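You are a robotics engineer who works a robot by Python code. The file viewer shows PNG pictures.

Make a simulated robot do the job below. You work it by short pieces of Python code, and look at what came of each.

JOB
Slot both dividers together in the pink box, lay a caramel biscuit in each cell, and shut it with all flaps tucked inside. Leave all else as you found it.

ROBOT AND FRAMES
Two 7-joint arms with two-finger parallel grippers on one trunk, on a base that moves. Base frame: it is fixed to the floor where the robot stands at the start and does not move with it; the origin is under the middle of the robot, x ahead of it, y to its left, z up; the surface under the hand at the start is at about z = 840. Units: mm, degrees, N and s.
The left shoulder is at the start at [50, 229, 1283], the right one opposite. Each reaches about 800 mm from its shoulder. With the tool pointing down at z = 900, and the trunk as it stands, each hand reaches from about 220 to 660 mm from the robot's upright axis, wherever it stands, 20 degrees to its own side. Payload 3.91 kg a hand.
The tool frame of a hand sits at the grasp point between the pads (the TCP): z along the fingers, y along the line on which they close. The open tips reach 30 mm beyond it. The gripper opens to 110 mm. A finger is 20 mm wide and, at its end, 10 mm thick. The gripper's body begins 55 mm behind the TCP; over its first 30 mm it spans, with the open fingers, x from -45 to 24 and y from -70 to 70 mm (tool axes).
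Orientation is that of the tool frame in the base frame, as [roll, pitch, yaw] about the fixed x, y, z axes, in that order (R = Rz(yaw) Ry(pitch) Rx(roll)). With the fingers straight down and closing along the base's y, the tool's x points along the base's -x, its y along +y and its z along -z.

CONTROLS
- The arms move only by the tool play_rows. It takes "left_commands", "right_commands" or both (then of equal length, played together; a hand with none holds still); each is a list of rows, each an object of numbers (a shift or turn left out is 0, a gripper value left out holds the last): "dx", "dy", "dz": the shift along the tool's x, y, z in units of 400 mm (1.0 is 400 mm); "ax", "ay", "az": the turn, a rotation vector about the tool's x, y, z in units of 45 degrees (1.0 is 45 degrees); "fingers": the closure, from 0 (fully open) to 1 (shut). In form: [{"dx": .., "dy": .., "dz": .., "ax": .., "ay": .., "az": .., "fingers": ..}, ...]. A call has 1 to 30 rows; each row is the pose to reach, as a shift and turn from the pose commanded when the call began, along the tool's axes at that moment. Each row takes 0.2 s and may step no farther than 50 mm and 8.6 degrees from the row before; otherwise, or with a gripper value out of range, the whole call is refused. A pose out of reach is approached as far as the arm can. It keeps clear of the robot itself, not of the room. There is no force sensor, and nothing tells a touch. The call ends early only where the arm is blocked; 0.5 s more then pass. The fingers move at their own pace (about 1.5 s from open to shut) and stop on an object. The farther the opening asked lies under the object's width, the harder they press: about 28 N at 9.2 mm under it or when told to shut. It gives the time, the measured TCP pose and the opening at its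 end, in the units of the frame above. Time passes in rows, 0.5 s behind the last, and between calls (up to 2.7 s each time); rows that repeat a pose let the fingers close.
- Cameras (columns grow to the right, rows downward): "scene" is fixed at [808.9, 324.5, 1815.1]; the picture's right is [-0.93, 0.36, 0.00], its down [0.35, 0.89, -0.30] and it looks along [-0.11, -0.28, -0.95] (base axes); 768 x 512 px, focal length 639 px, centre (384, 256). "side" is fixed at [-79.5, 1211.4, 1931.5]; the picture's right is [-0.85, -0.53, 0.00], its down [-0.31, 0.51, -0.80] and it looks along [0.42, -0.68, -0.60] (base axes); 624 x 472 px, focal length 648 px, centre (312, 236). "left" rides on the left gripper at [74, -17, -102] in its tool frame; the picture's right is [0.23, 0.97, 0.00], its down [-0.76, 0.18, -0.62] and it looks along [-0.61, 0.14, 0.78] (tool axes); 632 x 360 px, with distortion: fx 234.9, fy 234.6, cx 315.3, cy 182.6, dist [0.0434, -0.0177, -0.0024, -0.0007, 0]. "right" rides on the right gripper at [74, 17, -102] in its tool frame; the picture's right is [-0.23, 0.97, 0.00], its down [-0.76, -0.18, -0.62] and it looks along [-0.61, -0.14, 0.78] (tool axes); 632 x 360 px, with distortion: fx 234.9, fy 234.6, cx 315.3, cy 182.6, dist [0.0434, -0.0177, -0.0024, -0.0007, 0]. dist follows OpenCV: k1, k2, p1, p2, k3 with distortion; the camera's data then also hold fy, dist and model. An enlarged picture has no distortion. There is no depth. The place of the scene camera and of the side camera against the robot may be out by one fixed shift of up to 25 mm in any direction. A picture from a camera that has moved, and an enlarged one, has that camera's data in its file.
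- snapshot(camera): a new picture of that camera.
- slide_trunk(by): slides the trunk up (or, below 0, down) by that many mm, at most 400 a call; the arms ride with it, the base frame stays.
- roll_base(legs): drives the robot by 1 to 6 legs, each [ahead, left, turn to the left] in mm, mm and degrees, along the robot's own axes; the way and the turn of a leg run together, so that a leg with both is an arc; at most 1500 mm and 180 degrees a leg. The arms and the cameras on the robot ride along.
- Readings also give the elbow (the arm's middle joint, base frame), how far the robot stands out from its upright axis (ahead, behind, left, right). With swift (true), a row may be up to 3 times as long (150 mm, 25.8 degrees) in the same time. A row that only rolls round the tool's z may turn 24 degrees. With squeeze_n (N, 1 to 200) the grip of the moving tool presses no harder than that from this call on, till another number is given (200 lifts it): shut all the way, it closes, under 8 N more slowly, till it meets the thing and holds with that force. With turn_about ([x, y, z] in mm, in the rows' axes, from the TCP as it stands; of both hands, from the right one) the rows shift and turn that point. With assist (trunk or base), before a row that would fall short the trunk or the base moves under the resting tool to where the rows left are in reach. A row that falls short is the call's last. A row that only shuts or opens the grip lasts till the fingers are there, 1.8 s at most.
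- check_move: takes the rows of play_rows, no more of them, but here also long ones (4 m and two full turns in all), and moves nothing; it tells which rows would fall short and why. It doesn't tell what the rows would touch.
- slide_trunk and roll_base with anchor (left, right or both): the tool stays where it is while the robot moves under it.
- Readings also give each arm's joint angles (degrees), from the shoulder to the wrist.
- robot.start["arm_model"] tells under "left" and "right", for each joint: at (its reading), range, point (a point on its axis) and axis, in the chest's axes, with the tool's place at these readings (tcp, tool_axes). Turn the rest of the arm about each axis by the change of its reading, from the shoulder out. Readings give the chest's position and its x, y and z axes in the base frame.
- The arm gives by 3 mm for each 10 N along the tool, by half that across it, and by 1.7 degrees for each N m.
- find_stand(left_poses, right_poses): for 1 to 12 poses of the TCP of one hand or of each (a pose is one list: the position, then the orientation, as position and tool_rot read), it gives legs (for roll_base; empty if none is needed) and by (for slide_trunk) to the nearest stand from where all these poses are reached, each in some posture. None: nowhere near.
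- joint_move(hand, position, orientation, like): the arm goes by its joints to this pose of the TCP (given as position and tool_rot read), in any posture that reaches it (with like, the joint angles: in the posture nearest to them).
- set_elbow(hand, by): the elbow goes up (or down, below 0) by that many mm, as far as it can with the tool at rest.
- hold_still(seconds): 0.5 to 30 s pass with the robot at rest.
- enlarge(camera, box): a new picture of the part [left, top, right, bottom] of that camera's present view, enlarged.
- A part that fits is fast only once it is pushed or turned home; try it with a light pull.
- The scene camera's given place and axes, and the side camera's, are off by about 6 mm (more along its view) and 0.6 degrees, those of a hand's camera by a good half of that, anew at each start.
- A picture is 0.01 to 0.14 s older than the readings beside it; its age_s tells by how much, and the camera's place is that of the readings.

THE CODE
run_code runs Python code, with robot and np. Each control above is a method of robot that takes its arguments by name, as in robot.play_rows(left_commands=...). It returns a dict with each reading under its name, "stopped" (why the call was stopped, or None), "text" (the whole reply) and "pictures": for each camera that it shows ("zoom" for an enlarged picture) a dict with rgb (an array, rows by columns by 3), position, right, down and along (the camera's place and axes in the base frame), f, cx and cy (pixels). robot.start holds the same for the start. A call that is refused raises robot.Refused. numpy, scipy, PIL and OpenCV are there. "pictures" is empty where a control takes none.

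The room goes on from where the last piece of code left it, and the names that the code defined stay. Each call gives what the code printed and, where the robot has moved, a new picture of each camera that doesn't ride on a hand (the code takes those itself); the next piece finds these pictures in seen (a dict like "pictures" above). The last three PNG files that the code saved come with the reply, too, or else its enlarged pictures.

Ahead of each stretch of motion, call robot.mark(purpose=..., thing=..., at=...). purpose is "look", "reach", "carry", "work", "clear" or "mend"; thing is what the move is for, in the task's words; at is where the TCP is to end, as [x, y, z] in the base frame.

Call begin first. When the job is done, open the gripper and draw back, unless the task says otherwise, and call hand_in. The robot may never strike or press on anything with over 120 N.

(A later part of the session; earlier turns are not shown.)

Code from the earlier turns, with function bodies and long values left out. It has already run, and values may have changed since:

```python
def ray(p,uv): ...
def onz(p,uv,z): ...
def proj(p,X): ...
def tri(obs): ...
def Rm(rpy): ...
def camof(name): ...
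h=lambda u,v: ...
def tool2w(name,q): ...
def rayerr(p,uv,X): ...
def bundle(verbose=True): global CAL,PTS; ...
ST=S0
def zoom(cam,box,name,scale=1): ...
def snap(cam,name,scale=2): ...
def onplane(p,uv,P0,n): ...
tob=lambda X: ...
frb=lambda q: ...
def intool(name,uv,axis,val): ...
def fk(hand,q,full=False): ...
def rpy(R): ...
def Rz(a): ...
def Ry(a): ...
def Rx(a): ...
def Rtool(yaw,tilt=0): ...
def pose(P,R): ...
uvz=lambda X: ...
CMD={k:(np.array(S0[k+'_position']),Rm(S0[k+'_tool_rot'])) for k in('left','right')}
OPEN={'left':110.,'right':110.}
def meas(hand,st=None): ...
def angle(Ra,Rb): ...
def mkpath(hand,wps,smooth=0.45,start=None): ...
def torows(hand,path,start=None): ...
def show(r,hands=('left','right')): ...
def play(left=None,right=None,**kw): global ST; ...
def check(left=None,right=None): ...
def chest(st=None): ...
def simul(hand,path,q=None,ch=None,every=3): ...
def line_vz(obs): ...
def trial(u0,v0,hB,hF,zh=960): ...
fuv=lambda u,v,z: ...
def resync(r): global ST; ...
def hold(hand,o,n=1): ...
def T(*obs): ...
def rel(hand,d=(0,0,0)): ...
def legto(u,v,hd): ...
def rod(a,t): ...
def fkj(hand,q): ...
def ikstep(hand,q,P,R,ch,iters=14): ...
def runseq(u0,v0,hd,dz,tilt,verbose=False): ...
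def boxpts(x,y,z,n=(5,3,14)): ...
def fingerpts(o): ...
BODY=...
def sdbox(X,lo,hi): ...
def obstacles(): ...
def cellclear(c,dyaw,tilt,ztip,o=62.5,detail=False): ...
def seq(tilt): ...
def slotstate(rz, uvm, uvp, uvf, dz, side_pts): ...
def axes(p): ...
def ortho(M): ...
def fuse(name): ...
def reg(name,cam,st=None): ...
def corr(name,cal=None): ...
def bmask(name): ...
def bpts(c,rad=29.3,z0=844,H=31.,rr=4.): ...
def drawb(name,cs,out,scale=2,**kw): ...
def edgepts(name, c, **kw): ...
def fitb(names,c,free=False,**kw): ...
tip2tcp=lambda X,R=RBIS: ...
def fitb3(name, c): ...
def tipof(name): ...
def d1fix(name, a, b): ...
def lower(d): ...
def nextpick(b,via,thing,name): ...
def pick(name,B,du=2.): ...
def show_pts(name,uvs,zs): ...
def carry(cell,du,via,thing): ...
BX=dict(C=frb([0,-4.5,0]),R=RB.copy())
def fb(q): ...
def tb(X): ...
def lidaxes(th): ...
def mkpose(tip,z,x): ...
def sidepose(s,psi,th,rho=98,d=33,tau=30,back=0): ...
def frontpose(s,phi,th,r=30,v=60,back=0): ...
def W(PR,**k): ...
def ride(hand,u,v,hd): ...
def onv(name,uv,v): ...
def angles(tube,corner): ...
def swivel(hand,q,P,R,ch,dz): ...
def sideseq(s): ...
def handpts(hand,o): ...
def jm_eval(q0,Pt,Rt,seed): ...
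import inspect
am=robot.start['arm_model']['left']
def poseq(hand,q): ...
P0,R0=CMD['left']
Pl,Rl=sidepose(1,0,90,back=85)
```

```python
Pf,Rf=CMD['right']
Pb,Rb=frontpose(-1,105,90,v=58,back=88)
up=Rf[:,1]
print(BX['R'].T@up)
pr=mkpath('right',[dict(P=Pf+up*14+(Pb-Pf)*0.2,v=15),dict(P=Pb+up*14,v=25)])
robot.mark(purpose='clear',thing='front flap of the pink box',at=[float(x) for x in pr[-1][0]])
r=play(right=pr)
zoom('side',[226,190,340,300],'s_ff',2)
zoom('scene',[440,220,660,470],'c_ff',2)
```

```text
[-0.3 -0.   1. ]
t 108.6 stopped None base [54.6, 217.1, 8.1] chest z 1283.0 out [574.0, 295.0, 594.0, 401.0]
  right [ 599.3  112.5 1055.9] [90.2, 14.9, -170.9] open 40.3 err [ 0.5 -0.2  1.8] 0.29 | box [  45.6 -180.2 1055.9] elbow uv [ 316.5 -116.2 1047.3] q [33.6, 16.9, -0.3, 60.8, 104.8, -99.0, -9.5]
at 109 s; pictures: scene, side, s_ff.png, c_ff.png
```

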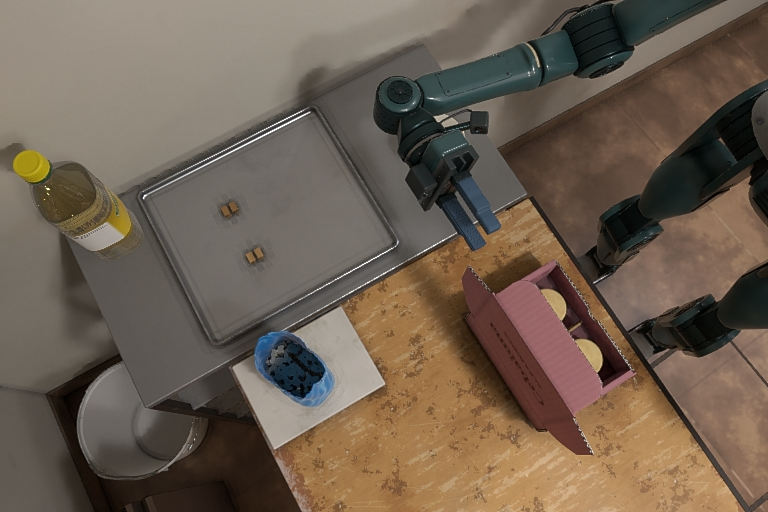

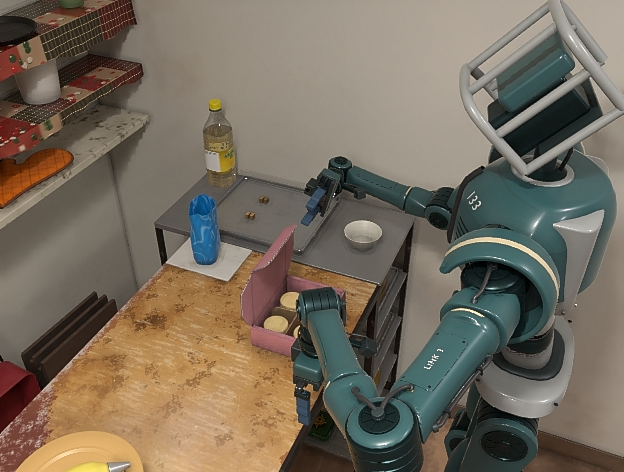

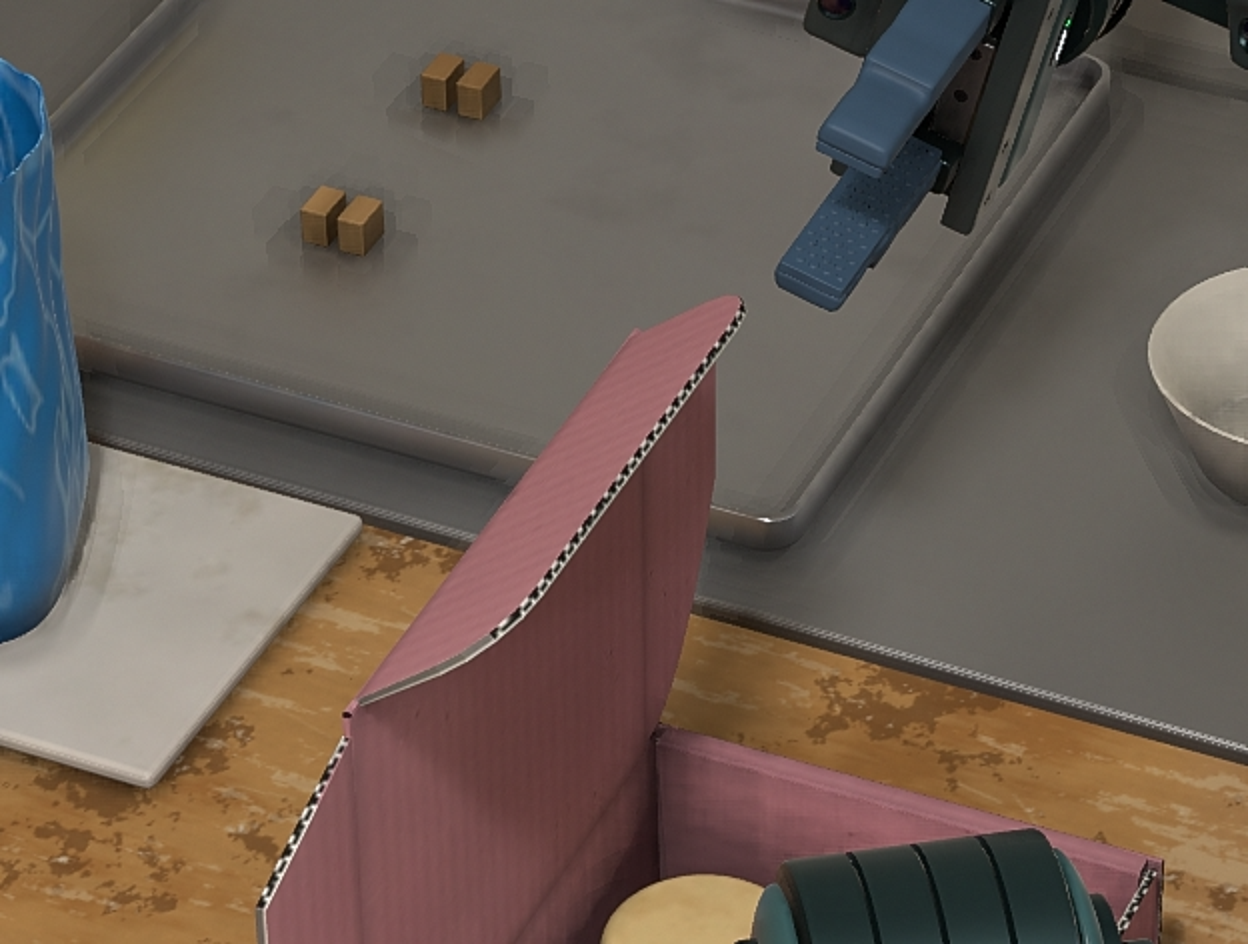

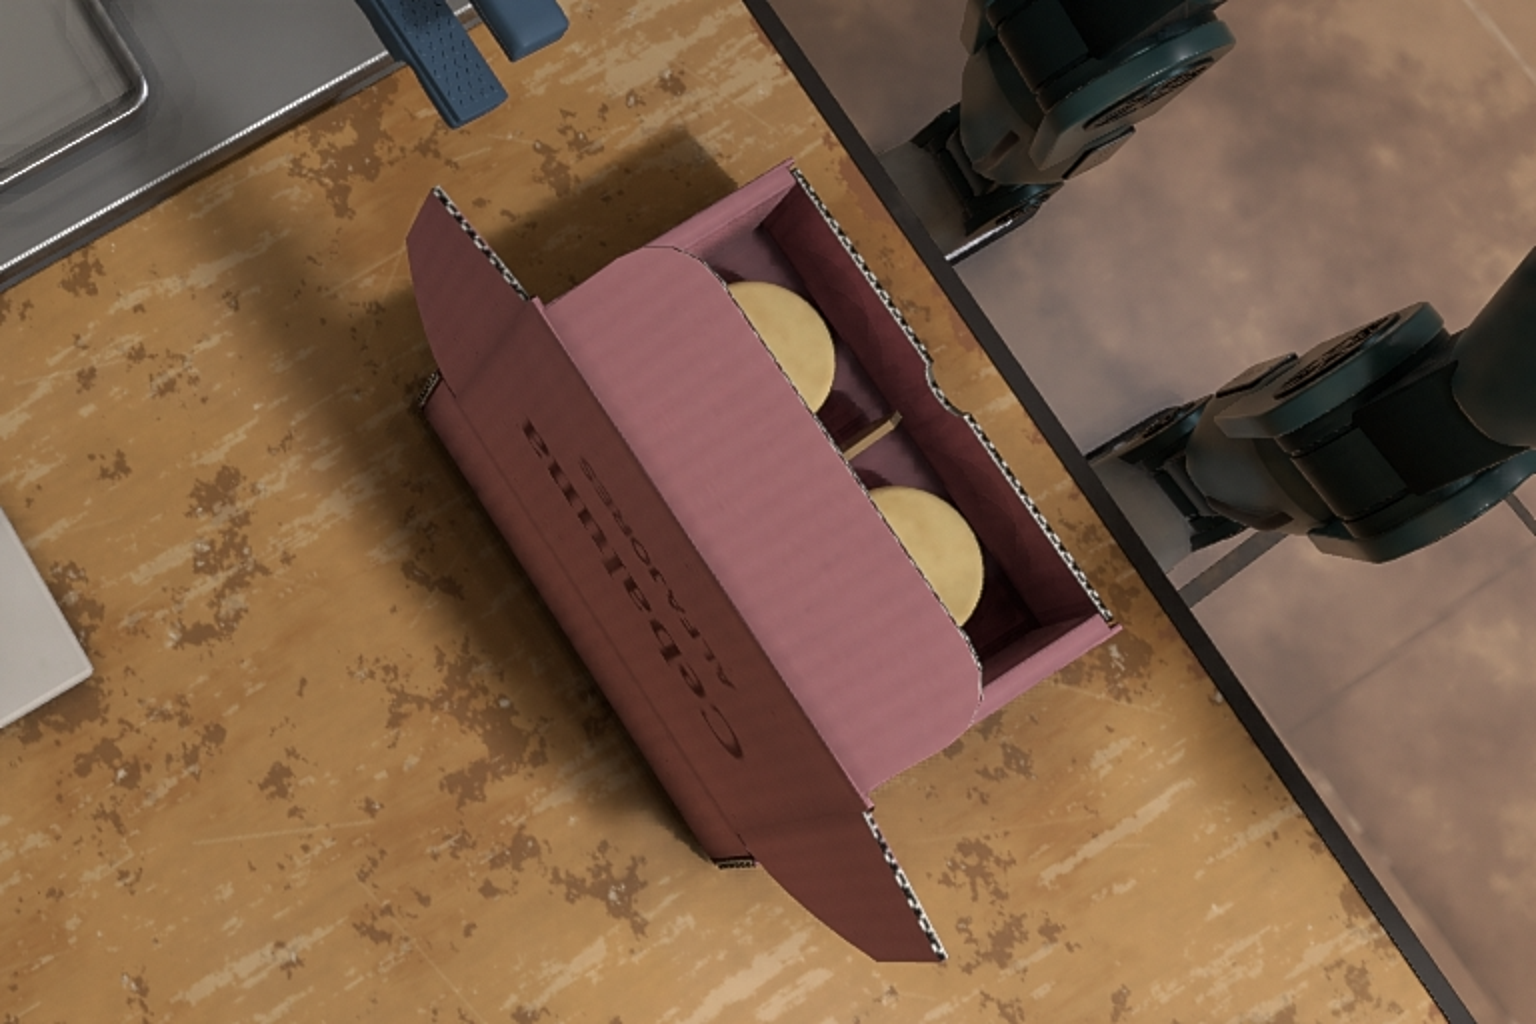

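```python
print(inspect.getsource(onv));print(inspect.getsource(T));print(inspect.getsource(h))
angles(onv('s_ff',(347,714),87.4),onv('s_ff',(493,636),76.3))
print('left flap corner',tb(T(('s_ff',h(262,906)),('c_ff',h(944,959)))))
print('tube',tb(T(('s_ff',h(347,714)),('c_ff',h(870,806)))))
print('front right rim',tb(T(('s_ff',h(1163,862)),('c_ff',h(793,158)))))
print('front left rim',tb(onz('c_ff',h(1120,627),899.5)), 'right',tb(onz('c_ff',h(793,158),899.5)))
```

```text
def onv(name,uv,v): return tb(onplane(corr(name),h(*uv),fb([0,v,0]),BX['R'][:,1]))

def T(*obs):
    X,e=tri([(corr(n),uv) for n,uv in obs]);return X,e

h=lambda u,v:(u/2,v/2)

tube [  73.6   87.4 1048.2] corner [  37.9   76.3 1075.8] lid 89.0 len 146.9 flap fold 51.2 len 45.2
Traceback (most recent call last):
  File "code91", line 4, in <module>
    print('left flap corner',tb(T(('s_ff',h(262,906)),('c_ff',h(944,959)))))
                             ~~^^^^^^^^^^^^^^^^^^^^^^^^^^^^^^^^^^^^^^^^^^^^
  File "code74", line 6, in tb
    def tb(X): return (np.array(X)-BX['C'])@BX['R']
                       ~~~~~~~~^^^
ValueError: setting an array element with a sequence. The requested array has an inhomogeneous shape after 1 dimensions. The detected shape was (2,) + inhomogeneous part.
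at 109 s; pictures: none, as the robot has not moved
```

```python
def TB(*o):
    X,e=T(*o);return tb(X).round(1),np.round(e,1)
print('left flap corner',TB(('s_ff',h(262,906)),('c_ff',h(944,959))))
print('tube',TB(('s_ff',h(347,714)),('c_ff',h(870,806))))
print('front right rim',TB(('s_ff',h(1163,862)),('c_ff',h(793,158))))
print('front left rim',tb(onz(corr('c_ff'),h(1120,627),899.5)), 'right',tb(onz(corr('c_ff'),h(793,158),899.5)))
print('right flap corner',tb(onz(corr('c_ff'),h(437,187),1041)),'left',tb(onz(corr('c_ff'),h(944,959),1041)))
pre,post=(80,60,70),(0,60,30)
P0,R0=CMD['left']
qa=simul('left',mkpath('left',[dict(P=P0+BX['R']@np.array(pre))]),every=0)
qb=jm_eval(qa,Pl+BX['R']@np.array(post),Rl,[61,38,-33,72,83,-105,-65])
PA=poseq('left',qa+(qb-qa)*0.22);PB=poseq('left',qa+(qb-qa)*0.8);qB=qa+(qb-qa)*0.8
pl=mkpath('left',[W(PA,v=30,w=6)])
qA=simul('left',pl)
print(len(pl),min(sdbox(tb(handpts('left',110)@R.T+P),[-77,-136,840],[78,136,1080]).min() for P,R,o in pl))
jm_eval(qA,PB[0],PB[1],qB)
pl2=mkpath('left',[W(sidepose(1,0,89,back=110)),W(sidepose(1,0,89,back=45))],start=PB)
simul('left',pl2,q=qB)
pr=mkpath('right',[W(sidepose(-1,0,89,back=60),o=40)])
simul('right',pr);print(len(pr),[round(sdbox(tb(handpts('right',40)@R.T+P),[70,-136,840],[78,136,1045]).min()) for P,R,o in pr],[round(sdbox(tb(handpts('right',40)@R.T+P),[30,-88,1040],[78,88,1080]).min()) for P,R,o in pr])
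```

```text
left flap corner (array([  73.9,  135.3, 1024.4]), array([0.1, 0.1]))
tube (array([  73.8,   86.9, 1047.7]), array([0., 0.]))
front right rim (array([-77. , -98.9, 899.3]), array([0.3, 0.3]))
front left rim [-77.   98.  899.5] right [-77.1 -99.  899.5]
right flap corner [  78.8 -131.4 1041. ] left [  78.4  132.6 1041. ]
target [  76.  238. 1129.] [  61.   36.  -33.   75.   83. -104.  -61.] 0.0 clear 87 dev 275
0 tcp uv [ 396.9  497.3 1038. ] q [  80.   80.  -93.  134.  -98.   81. -125.] err 0.0 elbow uv [ 208.  735. 1270.]
3 tcp uv [ 442.   469.5 1086.2] q [  84.   79.  -87.  126.  -82.   74. -127.] err 0.0 elbow uv [ 215.  733. 1276.]
6 tcp uv [ 488.1  441.2 1135.4] q [  85.   76.  -83.  118.  -69.   66. -127.] err 0.0 elbow uv [ 230.  729. 1278.]
9 tcp uv [ 534.2  412.8 1184.6] q [  85.   72.  -79.  111.  -58.   57. -126.] err 0.0 elbow uv [ 249.  722. 1277.]
12 tcp uv [ 569.9  390.9 1222.7] q [  84.   69.  -77.  107.  -51.   48. -125.] err 0.0 elbow uv [ 267.  714. 1273.]
13 59.87264476794871
target [ 202.  314. 1210.] [ 66.  44. -44.  83.  48. -65. -77.] 0.0 clear 104 dev 177
0 tcp uv [ 755.6  512.3 1205.6] q [ 66.  44. -44.  83.  50. -67. -76.] err 0.0 elbow uv [ 356.  638. 1203.]
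3 tcp uv [ 713.5  471.1 1176.3] q [ 67.  41. -43.  84.  62. -81. -70.] err 0.0 elbow uv [ 364.  627. 1201.]
6 tcp uv [ 670.5  429.  1146.3] q [ 65.  38. -42.  82.  74. -92. -62.] err 0.0 elbow uv [ 372.  613. 1189.]
9 tcp uv [ 634.3  384.7 1106.1] q [ 60.  34. -41.  79.  83. -96. -55.] err 0.0 elbow uv [ 373.  595. 1164.]
11 tcp uv [ 634.7  360.2 1064.2] q [ 57.  31. -43.  79.  80. -91. -56.] err 0.0 elbow uv [ 371.  583. 1145.]
0 tcp uv [ 609.6   26.4 1054.8] q [  34.   17.   -1.   61.  104. -100.  -12.] err 0.0 elbow uv [ 319. -117. 1049.]
3 tcp uv [ 616.5   29.  1060.1] q [  42.   19.   -8.   58.   97. -105.  -26.] err 0.0 elbow uv [ 346. -125. 1078.]
6 tcp uv [ 623.4   31.6 1065.6] q [  48.   22.  -17.   61.   91. -105.  -39.] err 0.0 elbow uv [ 363. -135. 1102.]
9 tcp uv [ 630.4   34.2 1071.1] q [  51.   23.  -23.   67.   82. -104.  -50.] err 0.0 elbow uv [ 372. -141. 1117.]
12 tcp uv [ 637.2   36.8 1076.5] q [  53.   25.  -29.   75.   73. -101.  -59.] err 0.0 elbow uv [ 374. -149. 1126.]
13 tcp uv [ 638.1   37.1 1077.2] q [  53.   25.  -30.   77.   72. -101.  -60.] err 0.1 elbow uv [ 374. -150. 1127.]
14 [14, 13, 12, 11, 10, 10, 10, 10, 11, 12, 15, 17, 20, 21] [60, 60, 59, 59, 58, 58, 58, 57, 57, 57, 57, 57, 57, 57]
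at 109 s; pictures: none, as the robot has not moved
```

```python
pr=mkpath('right',[W(sidepose(-1,0,89,back=68),o=30)])
pl=mkpath('left',[W(PA,v=30,w=6,o=60)])
robot.mark(purpose='reach',thing='side flaps of the pink box',at=[float(x) for x in sidepose(1,0,89)[0]])
r=play(left=pl,right=pr)
print(jm_eval(np.array(ST['left_joint angles']),PB[0],PB[1],qB))
```

```text
t 112.0 stopped None base [54.6, 217.1, 8.1] chest z 1282.6 out [610.0, 295.0, 576.0, 428.0]
  left [ 509.3  468.9 1222.2] [-119.3, -9.5, -147.0] open 60.1 err [ 1.   0.7 -0.5] 0.07 | box [   7.4  185.4 1222.2] elbow uv [ 267.6  715.4 1273.7] q [83.9, 68.9, -76.8, 106.7, -50.7, 48.3, -124.7]
  right [ 626.9  124.9 1084.4] [-178.8, 29.6, -80.2] open 30.3 err [0.1 1.1 0.3] 0.53 | box [  74.7 -171.9 1084.4] elbow uv [ 375.9 -156.4 1135.5] q [55.0, 26.3, -31.6, 76.3, 73.0, -101.0, -59.8]
target [ 202.  314. 1210.] [ 66.  44. -44.  83.  48. -65. -77.] 0.0 clear 106 dev 176
[ 66.3  44.1 -44.2  82.9  48.1 -64.9 -77.1]
at 112 s; pictures: scene, side
```

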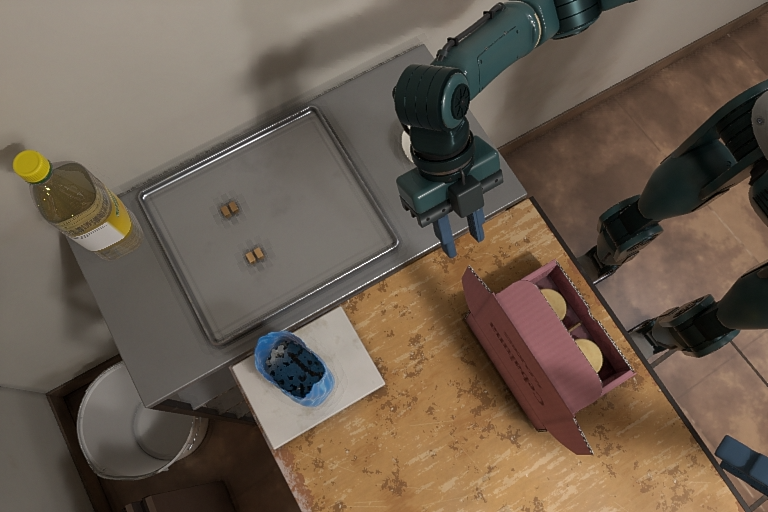

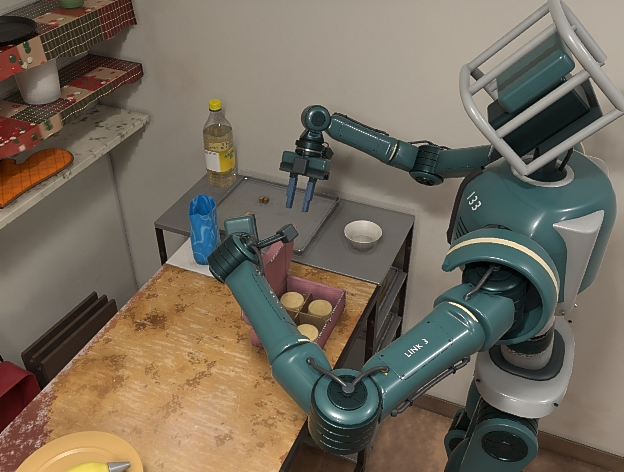

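```python
zoom('side',[0,0,260,300],'s_sh',2)
snap('left','l_sh')
snap('scene','c_all')
X=np.vstack([handpts('left',60)@R.T+P for P,R in [poseq('left',qa+(qb-qa)*s) for s in np.linspace(0.2,0.8,13)]])
U=np.array([uvz(x) for x in X]);print(U.min(0),U.max(0),U[U[:,0].argmax()])
```

```text
[ 427.1  344.7 1159.5] [ 807.1  643.3 1466.7] [ 807.1  521.7 1279.2]
at 112 s; pictures: s_sh.png, l_sh.png, c_all.png
```

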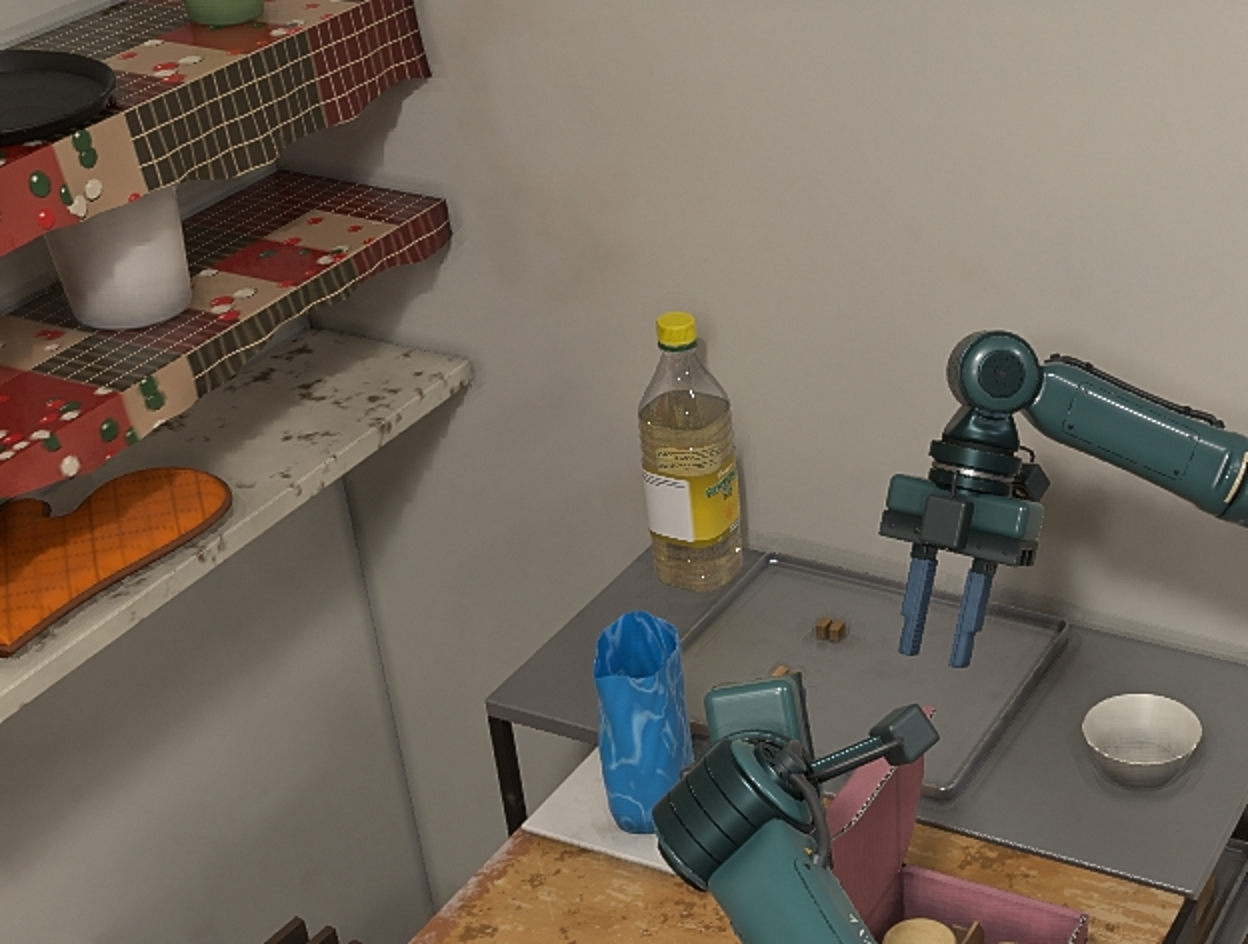

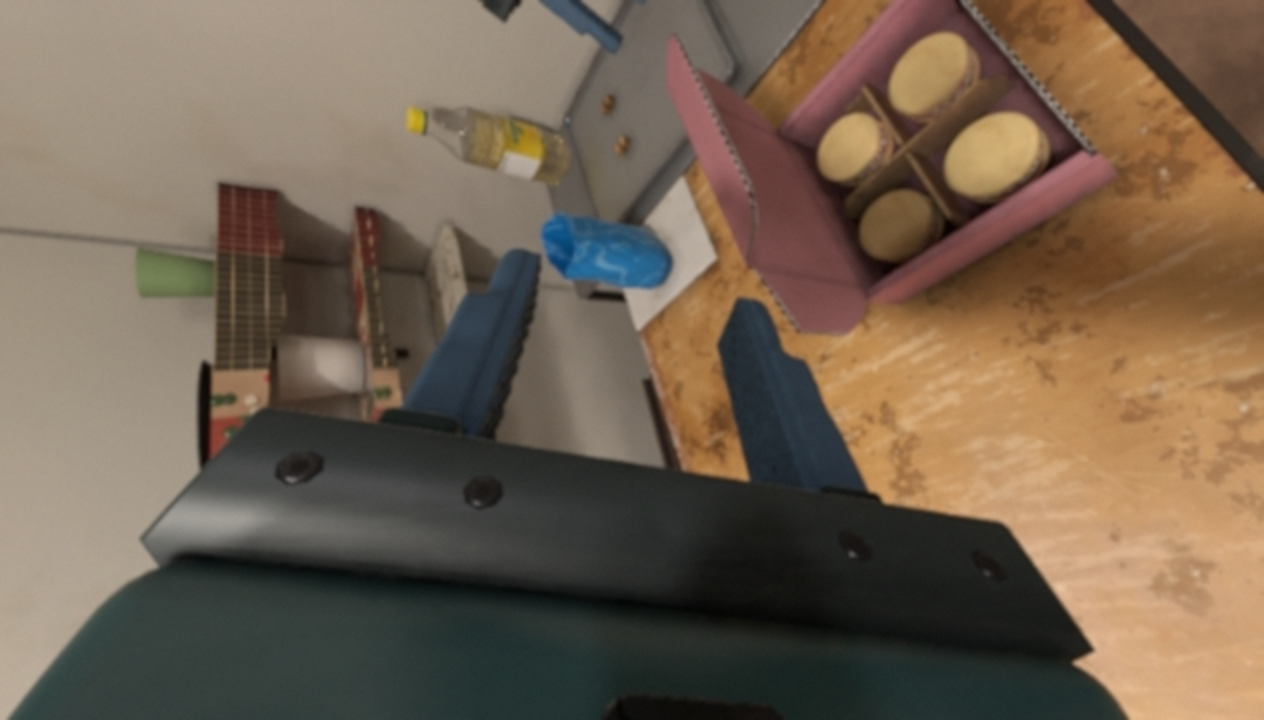

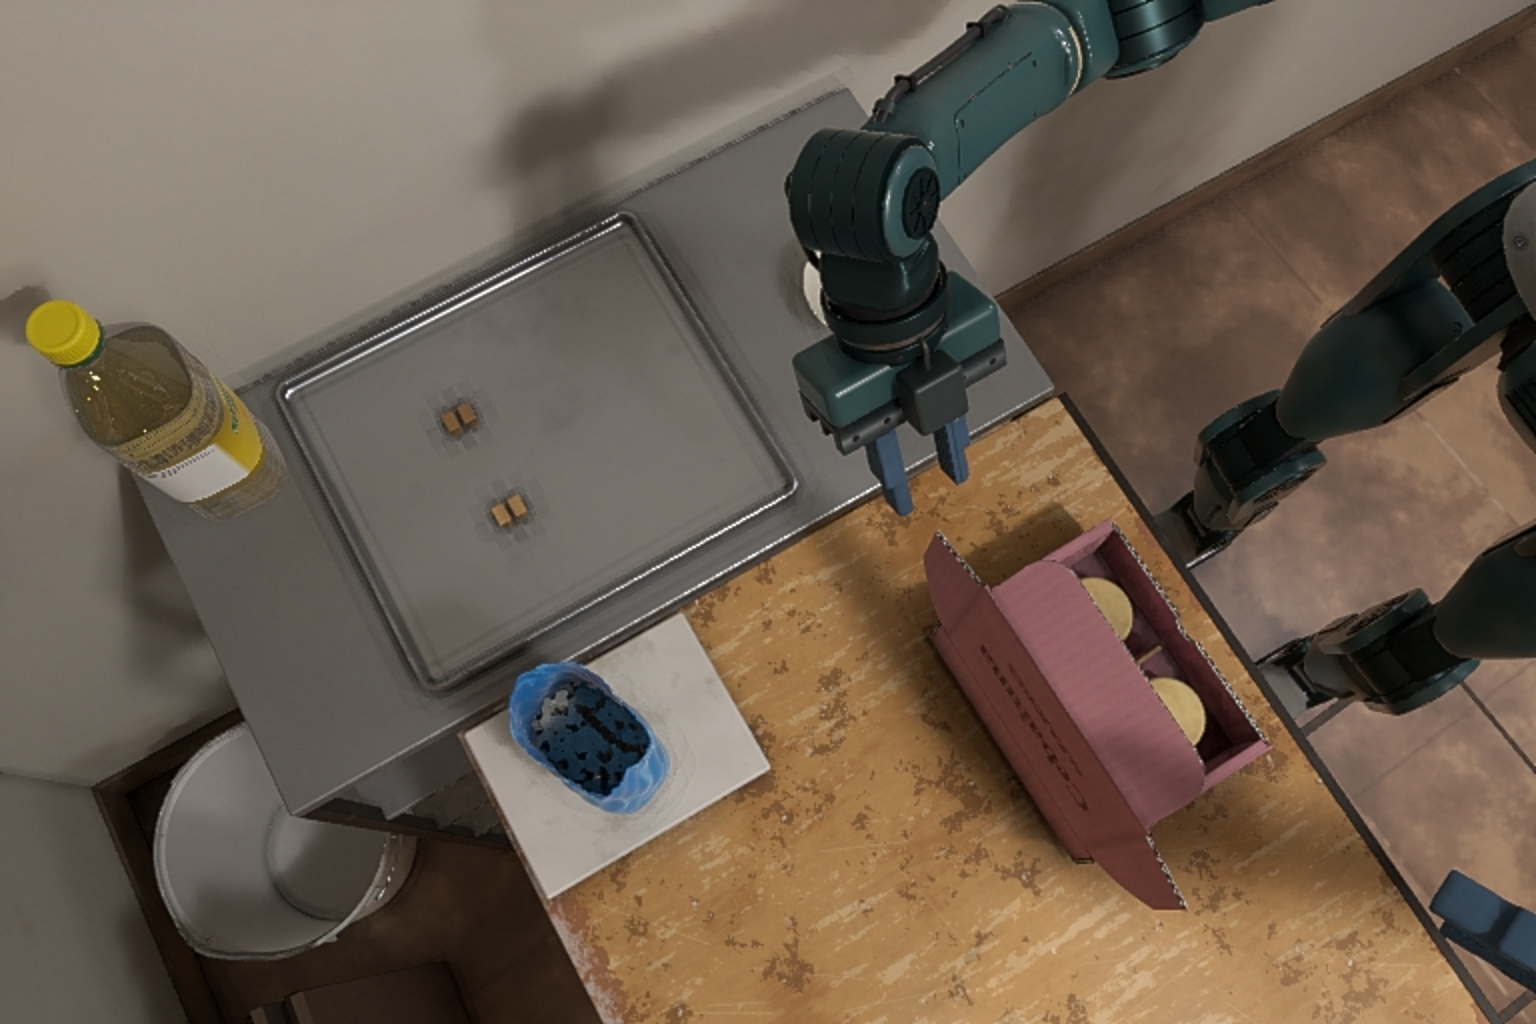

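```python
r=robot.joint_move(hand='left',position=[float(x) for x in PB[0]],orientation=[float(x) for x in rpy(PB[1])],like=[float(x) for x in qB])
keep=CMD['right']
resync(r);CMD['right']=keep
print(r['text'])
print('vs target',CMD['left'][0]-PB[0],angle(CMD['left'][1],PB[1]))
```

```text
t 115.1 stopped None base [54.6, 217.1, 8.1] chest z 1281.6 out [722.0, 295.0, 509.0, 428.0]
  left [ 678.8  621.8 1208.6] [127.0, -7.5, 87.9] open 60.1 err [0. 0. 0.] 0.0 | box [ 197.   312.6 1208.6] elbow uv [ 356.1  636.8 1202.8] q [66.4, 44.4, -44.1, 83.0, 48.3, -65.2, -77.0]
  right [ 626.8  124.9 1084.8] [-178.7, 29.5, -80.3] open 30.3 err [0. 0. 0.] 0.0 | box [  74.6 -171.8 1084.8] elbow uv [ 375.9 -156.4 1135.5] q [55.1, 26.2, -31.6, 76.3, 73.0, -101.1, -59.7]
time_s: 115.1
left_position: [678.8, 621.8, 1208.6]
left_tool_rot: [127.0, -7.5, 87.9]
left_opening: 60.1
left_joint angles: [66.4, 44.4, -44.1, 83.0, 48.3, -65.2, -77.0]
left_elbow: [261.6, 681.1, 1202.8]
right_position: [626.8, 124.9, 1084.8]
right_tool_rot: [-178.7, 29.5, -80.3]
right_opening: 30.3
right_joint angles: [55.1, 26.2, -31.6, 76.3, 73.0, -101.1, -59.7]
right_elbow: [394.4, -101.1, 1135.5]
trunk travel left (down, up): [-503.0, 0.0]
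robot x, y, heading: [54.6, 217.1, 8.1]
stands out: [722.0, 295.0, 509.0, 428.0]
chest position: [56.3, 215.2, 1281.6]
chest axes: [[0.9905, 0.1373, 0.0001], [-0.1373, 0.9905, 0.0], [-0.0001, -0.0001, 1.0]]
vs target [-0.7  0.7 -0.9] 0.2901177588274064
at 115 s; pictures: scene, side
```

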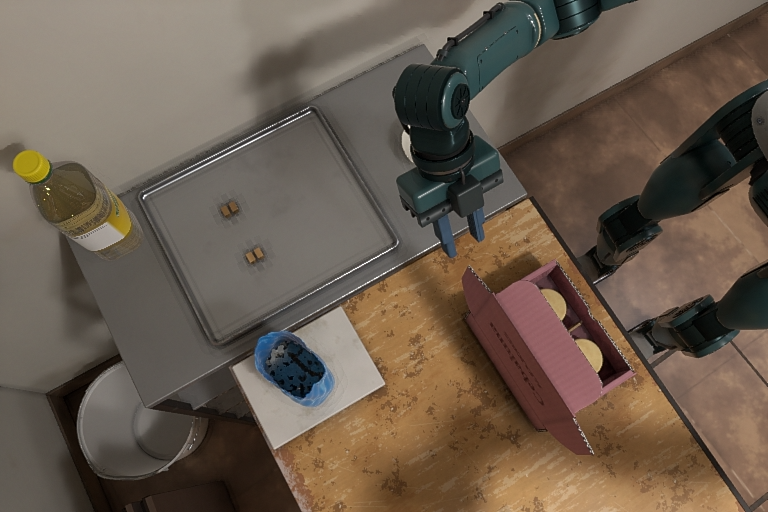

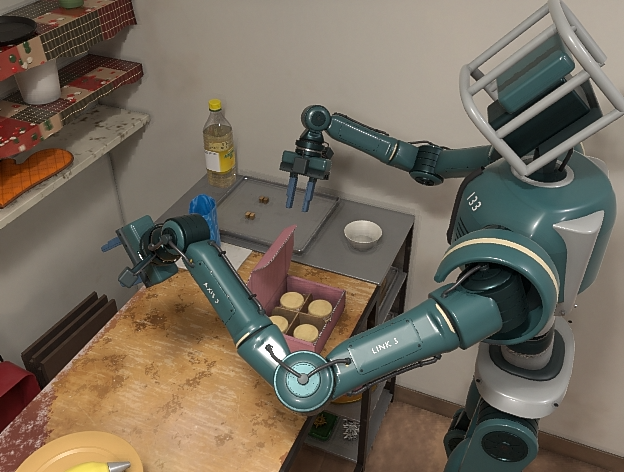

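```python
CMD['left']=PB
pl=mkpath('left',[W(sidepose(1,0,89,back=110),o=30,v=36),W(sidepose(1,0,89,back=45),v=28),W(sidepose(1,0,89,back=0),v=15)])
pr=mkpath('right',[W(sidepose(-1,0,89,back=45),v=20),W(sidepose(-1,0,89,back=0),v=15)])
pr=hold('right',30,len(pl)-len(pr))+pr
q=simul('left',pl)
def lidclear(hand,path):
    out=[]
    for P,R,o in path:
        X=tb(handpts(hand,o)@R.T+P)
        out.append(round(min(sdbox(X,[72,-136,840],[78,136,1045]).min(),sdbox(X,[30,-88,1040],[78,88,1080]).min())))
    return out
print(lidclear('left',pl),lidclear('right',pr))
simul('left',mkpath('left',sideseq(1)[2:],start=pl[-1][:2]),q=q,every=6)
if min(lidclear('left',pl))>7 and min(lidclear('right',pr))>7:
    robot.mark(purpose='reach',thing='side flaps of the pink box',at=[float(x) for x in pl[-1][0]])
    r=play(left=pl,right=pr)
    zoom('scene',[440,200,660,500],'c_g',2);snap('left','l_g');snap('right','r_g')
```

```text
0 tcp uv [ 755.3  512.  1205.4] q [ 67.  44. -44.  83.  50. -67. -76.] err 0.0 elbow uv [ 357.  639. 1202.]
3 tcp uv [ 710.2  467.8 1174. ] q [ 67.  41. -43.  84.  63. -83. -69.] err 0.0 elbow uv [ 366.  627. 1199.]
6 tcp uv [ 664.1  422.7 1141.9] q [ 65.  37. -41.  81.  76. -93. -61.] err 0.0 elbow uv [ 373.  611. 1186.]
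9 tcp uv [ 634.   378.7 1096.3] q [ 59.  33. -41.  79.  83. -95. -55.] err 0.0 elbow uv [ 374.  593. 1158.]
12 tcp uv [ 635.2  347.6 1042.5] q [ 55.  30. -44.  78.  79. -89. -56.] err 0.0 elbow uv [ 371.  576. 1135.]
14 tcp uv [ 635.6  337.7 1025.3] q [ 54.  29. -45.  77.  77. -87. -56.] err 0.0 elbow uv [ 371.  569. 1128.]
[226, 206, 180, 156, 133, 112, 94, 79, 63, 39, 16, 11, 11, 11, 11] [25, 25, 25, 25, 25, 25, 25, 25, 25, 19, 11, 11, 11, 11, 11]
0 tcp uv [ 633.7  337.4 1025.3] q [ 53.  29. -45.  79.  77. -86. -53.] err 0.0 elbow uv [ 367.  572. 1126.]
6 tcp uv [ 603.7  322.5 1025.3] q [ 43.  33. -44. 103.  52. -81.   4.] err 0.0 elbow uv [ 332.  588. 1095.]
12 tcp uv [ 588.3  290.4 1024.2] q [ 41.  20. -49. 108.  21. -98.  51.] err 0.0 elbow uv [ 342.  524. 1066.]
18 tcp uv [519.1 288.4 958.8] q [ 19.  29. -71. 114. -44. -74.  83.] err 0.0 elbow uv [ 236.  569. 1020.]
21 tcp uv [507.  288.2 921.7] q [ 16.  27. -76.  98. -72. -73. 104.] err 0.0 elbow uv [ 220.  557. 1009.]
t 118.6 stopped None base [54.6, 217.1, 8.1] chest z 1281.6 out [610.0, 295.0, 439.0, 409.0]
  left [ 580.6  424.6 1026.4] [179.0, 30.0, 98.5] open 29.6 err [-0.3 -0.4  1.1] 0.2 | box [  71.7  131.4 1026.4] elbow uv [ 368.7  566.7 1129. ] q [53.4, 28.5, -44.0, 76.9, 77.0, -87.5, -56.4]
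  right [ 622.7  158.3 1025.5] [-178.7, 29.5, -80.3] open 30.3 err [0.1 0.7 0.2] 0.55 | box [  75.3 -138.2 1025.5] elbow uv [ 371.6 -134.1 1111.6] q [50.6, 22.5, -34.6, 74.0, 68.9, -94.1, -61.2]
at 119 s; pictures: scene, side, c_g.png, l_g.png, r_g.png
```

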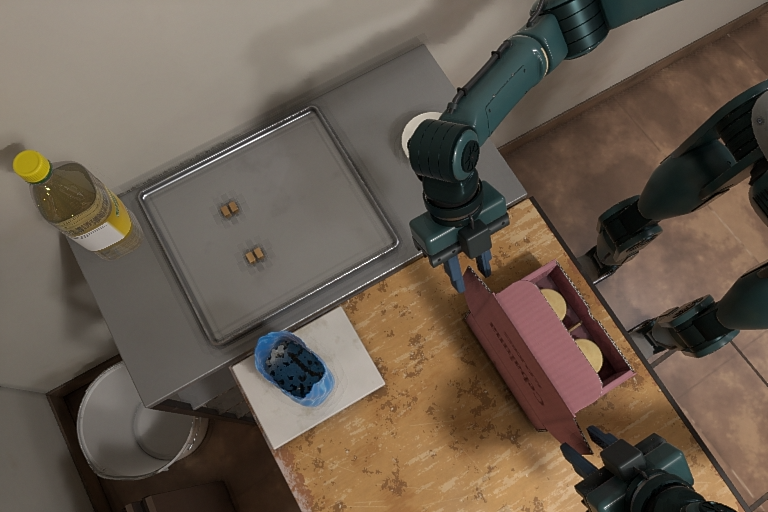

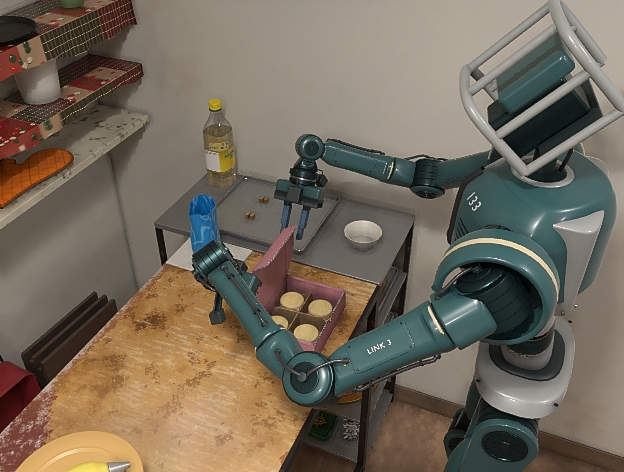

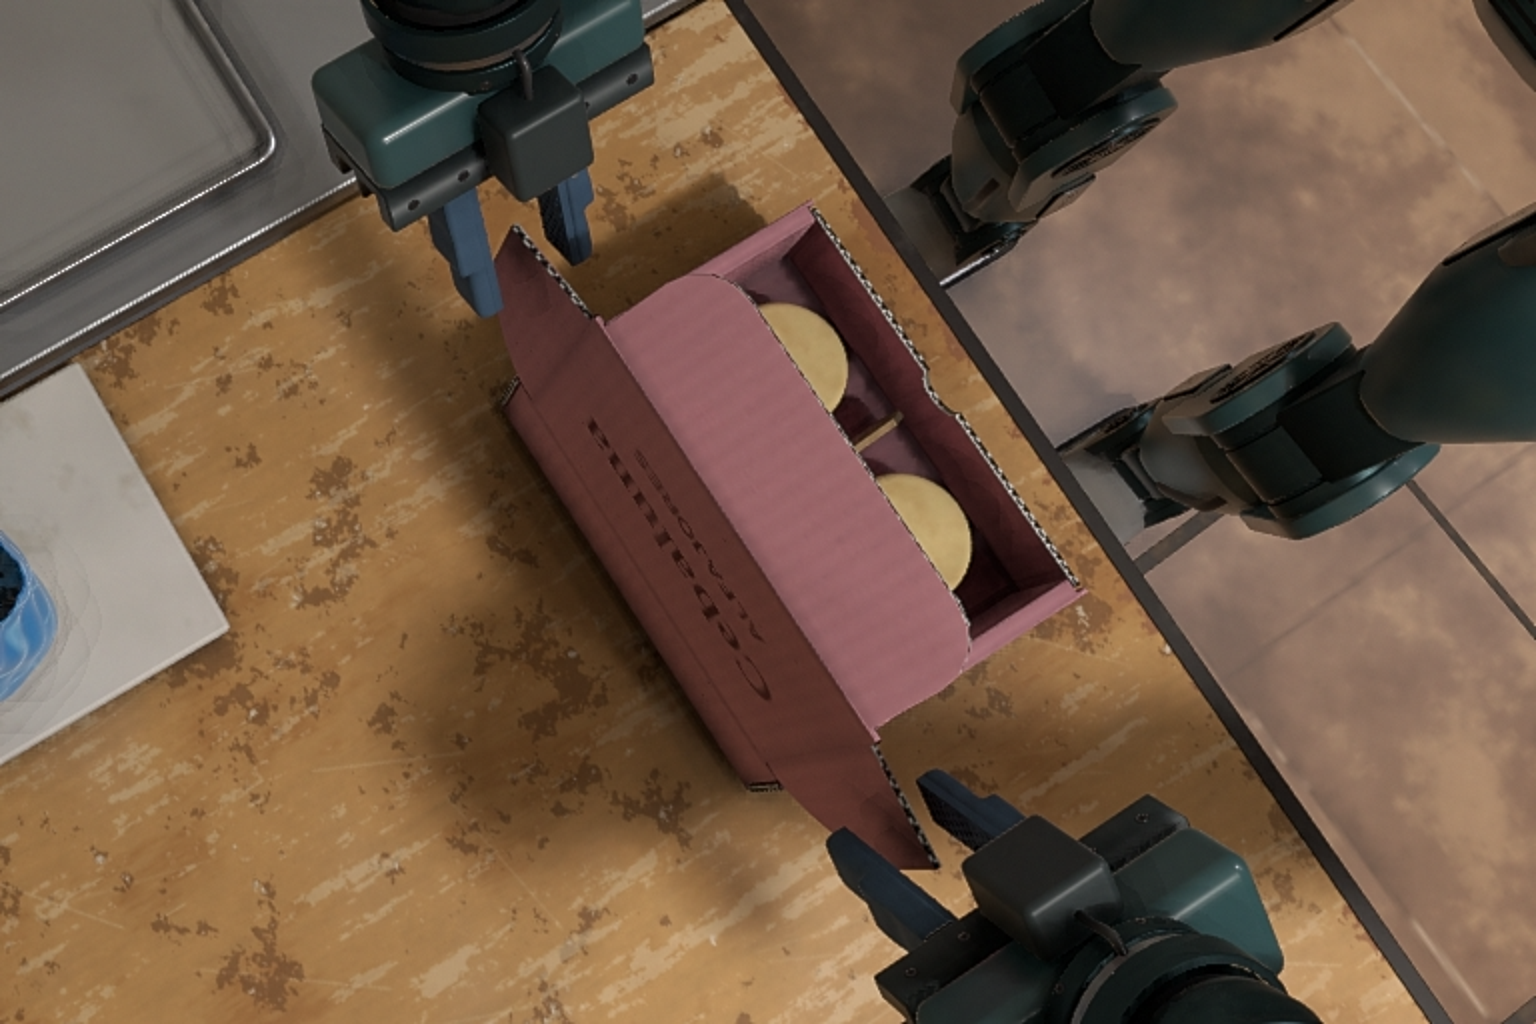

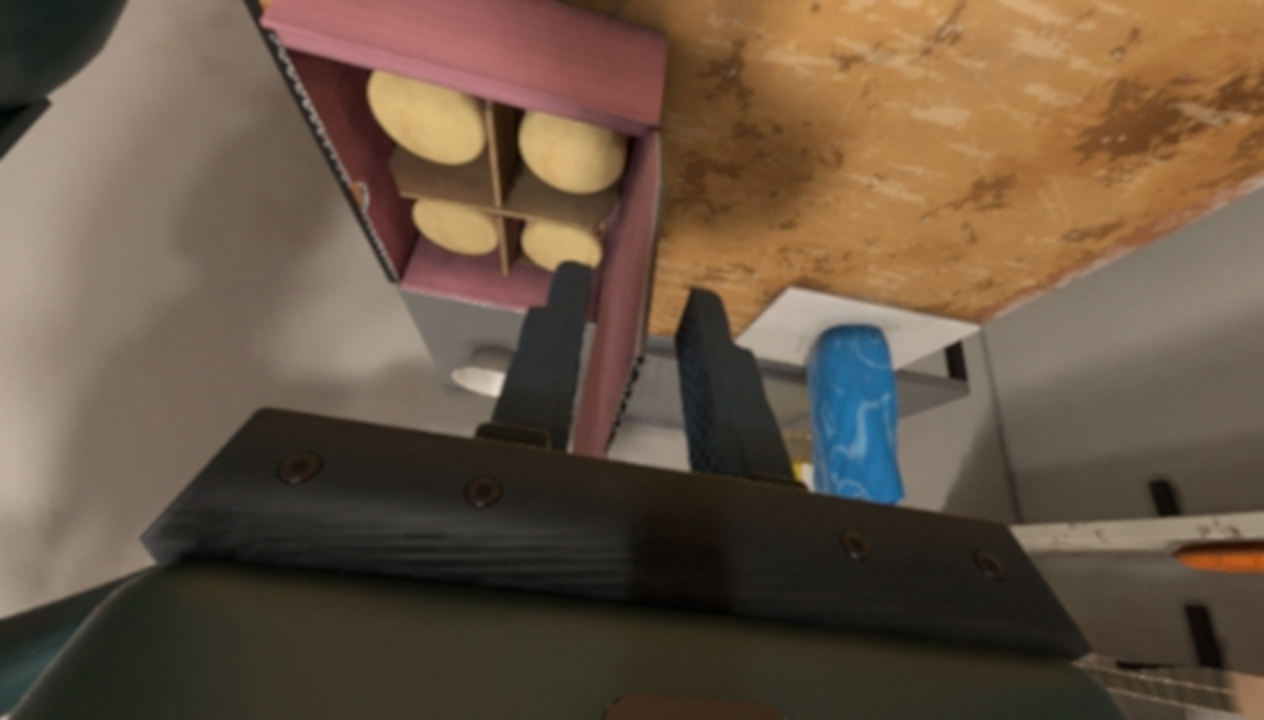

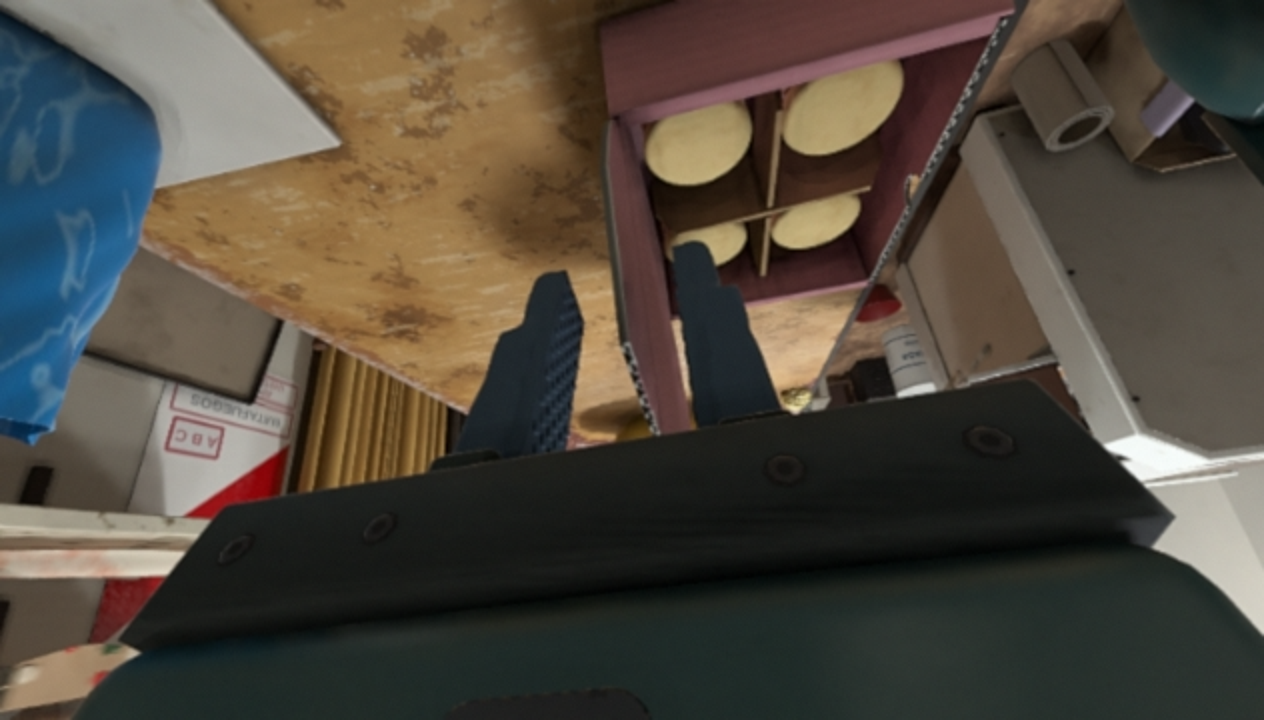

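```python
PS=93
fl={hn:mkpath(hn,[W(sidepose(s,a,89),w=6.5,o=0) for a in np.linspace(0,PS,13)[1:]]) for hn,s in(('left',1),('right',-1))}
for hn in fl: fl[hn]=[(P,R,0) for P,R,o in fl[hn]]
from scipy.spatial import cKDTree
def pairclear(pl,pr):
    return [round(cKDTree(handpts('left',a[2])@a[1].T+a[0]).query(handpts('right',b[2])@b[1].T+b[0])[0].min()) for a,b in zip(pl,pr)]
print(len(fl['left']),pairclear(fl['left'],fl['right']))
for hn in fl: simul(hn,fl[hn],every=7)
# clearance to table and box body when the lid is lowered
for th in(45,40,36,33,30):
    o=[]
    for hn,s in(('left',1),('right',-1)):
        P,R=sidepose(s,PS,th);X=tb(handpts(hn,3)@R.T+P);Xo=tb(handpts(hn,22)@R.T+P)
        o+=[round(sdbox(X,[-130,-600,0],[500,900,842]).min()),round(sdbox(X,[-77,-99,841],[77,99,899.5]).min()),round(sdbox(Xo,[-77,-99,841],[77,99,899.5]).min())]
    print(th,o)
check(fl['left'],fl['right'])
```

```text
16 [225, 223, 221, 218, 215, 204, 187, 170, 153, 136, 120, 104, 89, 75, 62, 52]
0 tcp uv [ 633.6  337.5 1025.2] q [ 53.  29. -44.  79.  76. -86. -53.] err 0.0 elbow uv [ 367.  571. 1124.]
7 tcp uv [ 601.1  322.2 1024.7] q [ 42.  32. -43. 104.  50. -81.   5.] err 0.0 elbow uv [ 327.  587. 1090.]
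14 tcp uv [ 588.3  288.7 1024.4] q [  40.   18.  -48.  107.   18. -100.   52.] err 0.0 elbow uv [ 340.  514. 1060.]
15 tcp uv [ 588.3  286.6 1024.4] q [  40.   17.  -48.  107.   17. -101.   54.] err 0.0 elbow uv [ 341.  508. 1060.]
0 tcp uv [ 636.7   67.2 1025.2] q [ 49.  24. -34.  77.  69. -93. -58.] err 0.0 elbow uv [ 364. -138. 1105.]
7 tcp uv [ 603.8   81.8 1024.7] q [ 35.  25. -31. 103.  44. -88.  -5.] err 0.0 elbow uv [ 315. -145. 1058.]
14 tcp uv [ 590.3  115.  1024.4] q [  33.   11.  -38.  107.   10. -102.   40.] err 0.0 elbow uv [ 316.  -73. 1033.]
15 tcp uv [ 590.2  117.1 1024.4] q [  33.   10.  -38.  107.    9. -103.   42.] err 0.0 elbow uv [ 317.  -68. 1033.]
45 [42, 39, 39, 42, 38, 38]
40 [27, 30, 31, 27, 30, 30]
36 [20, 23, 23, 20, 23, 22]
33 [16, 18, 18, 16, 17, 17]
30 [12, 11, 11, 12, 11, 11]
every row is in reach
at 119 s; pictures: scene, side
```

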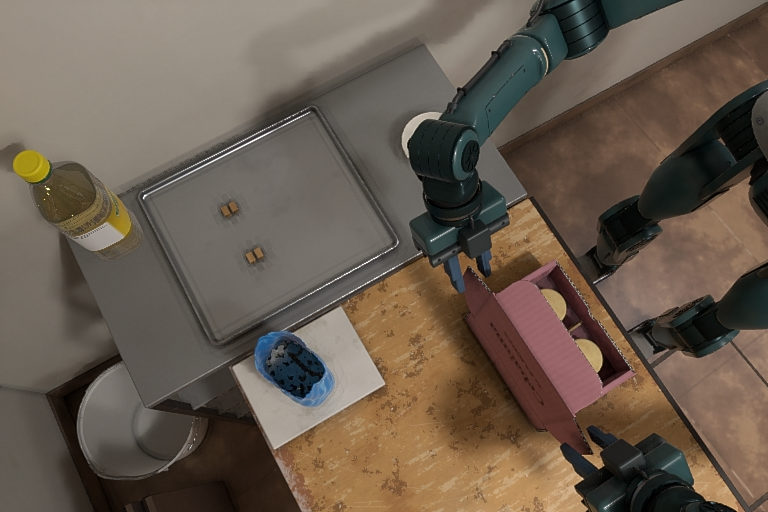

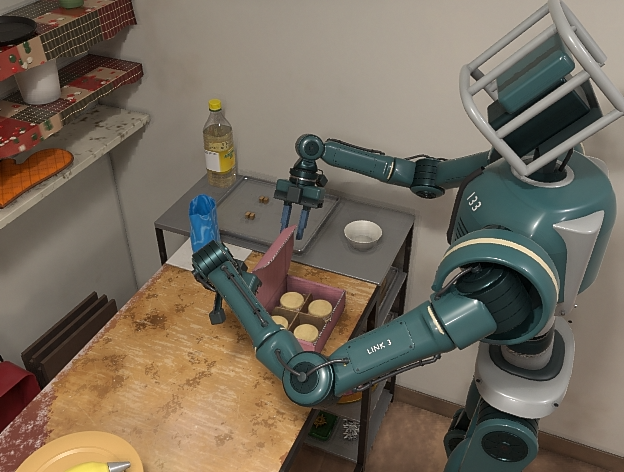

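```python
robot.mark(purpose='work',thing='side flaps of the pink box',at=[float(x) for x in fl['left'][-1][0]])
r=play(left=hold('left',0,1)+fl['left'],right=hold('right',0,1)+fl['right'],squeeze_n=12)
zoom('scene',[440,200,680,500],'c_f',2);snap('left','l_f');snap('right','r_f')
```

```text
t 123.6 stopped None base [54.6, 217.1, 8.1] chest z 1282.1 out [529.0, 295.0, 372.0, 333.0]
  left [ 541.4  368.2 1023.8] [179.9, 31.3, -168.2] open 2.6 err [ 0.   0.5 -0.6] 0.33 | box [  24.8   81.2 1023.8] elbow uv [ 339.7  507.6 1061. ] q [39.9, 17.0, -47.9, 106.8, 16.8, -101.2, 53.9]
  right [ 567.8  199.8 1023.6] [-179.9, 31.1, -174.2] open 2.6 err [ 0.3 -0.3 -0.8] 0.2 | box [  26.9  -89.3 1023.6] elbow uv [ 313.6  -66.2 1034.6] q [33.3, 10.0, -38.3, 106.2, 8.5, -102.3, 42.0]
at 124 s; pictures: scene, side, c_f.png, l_f.png, r_f.png
```

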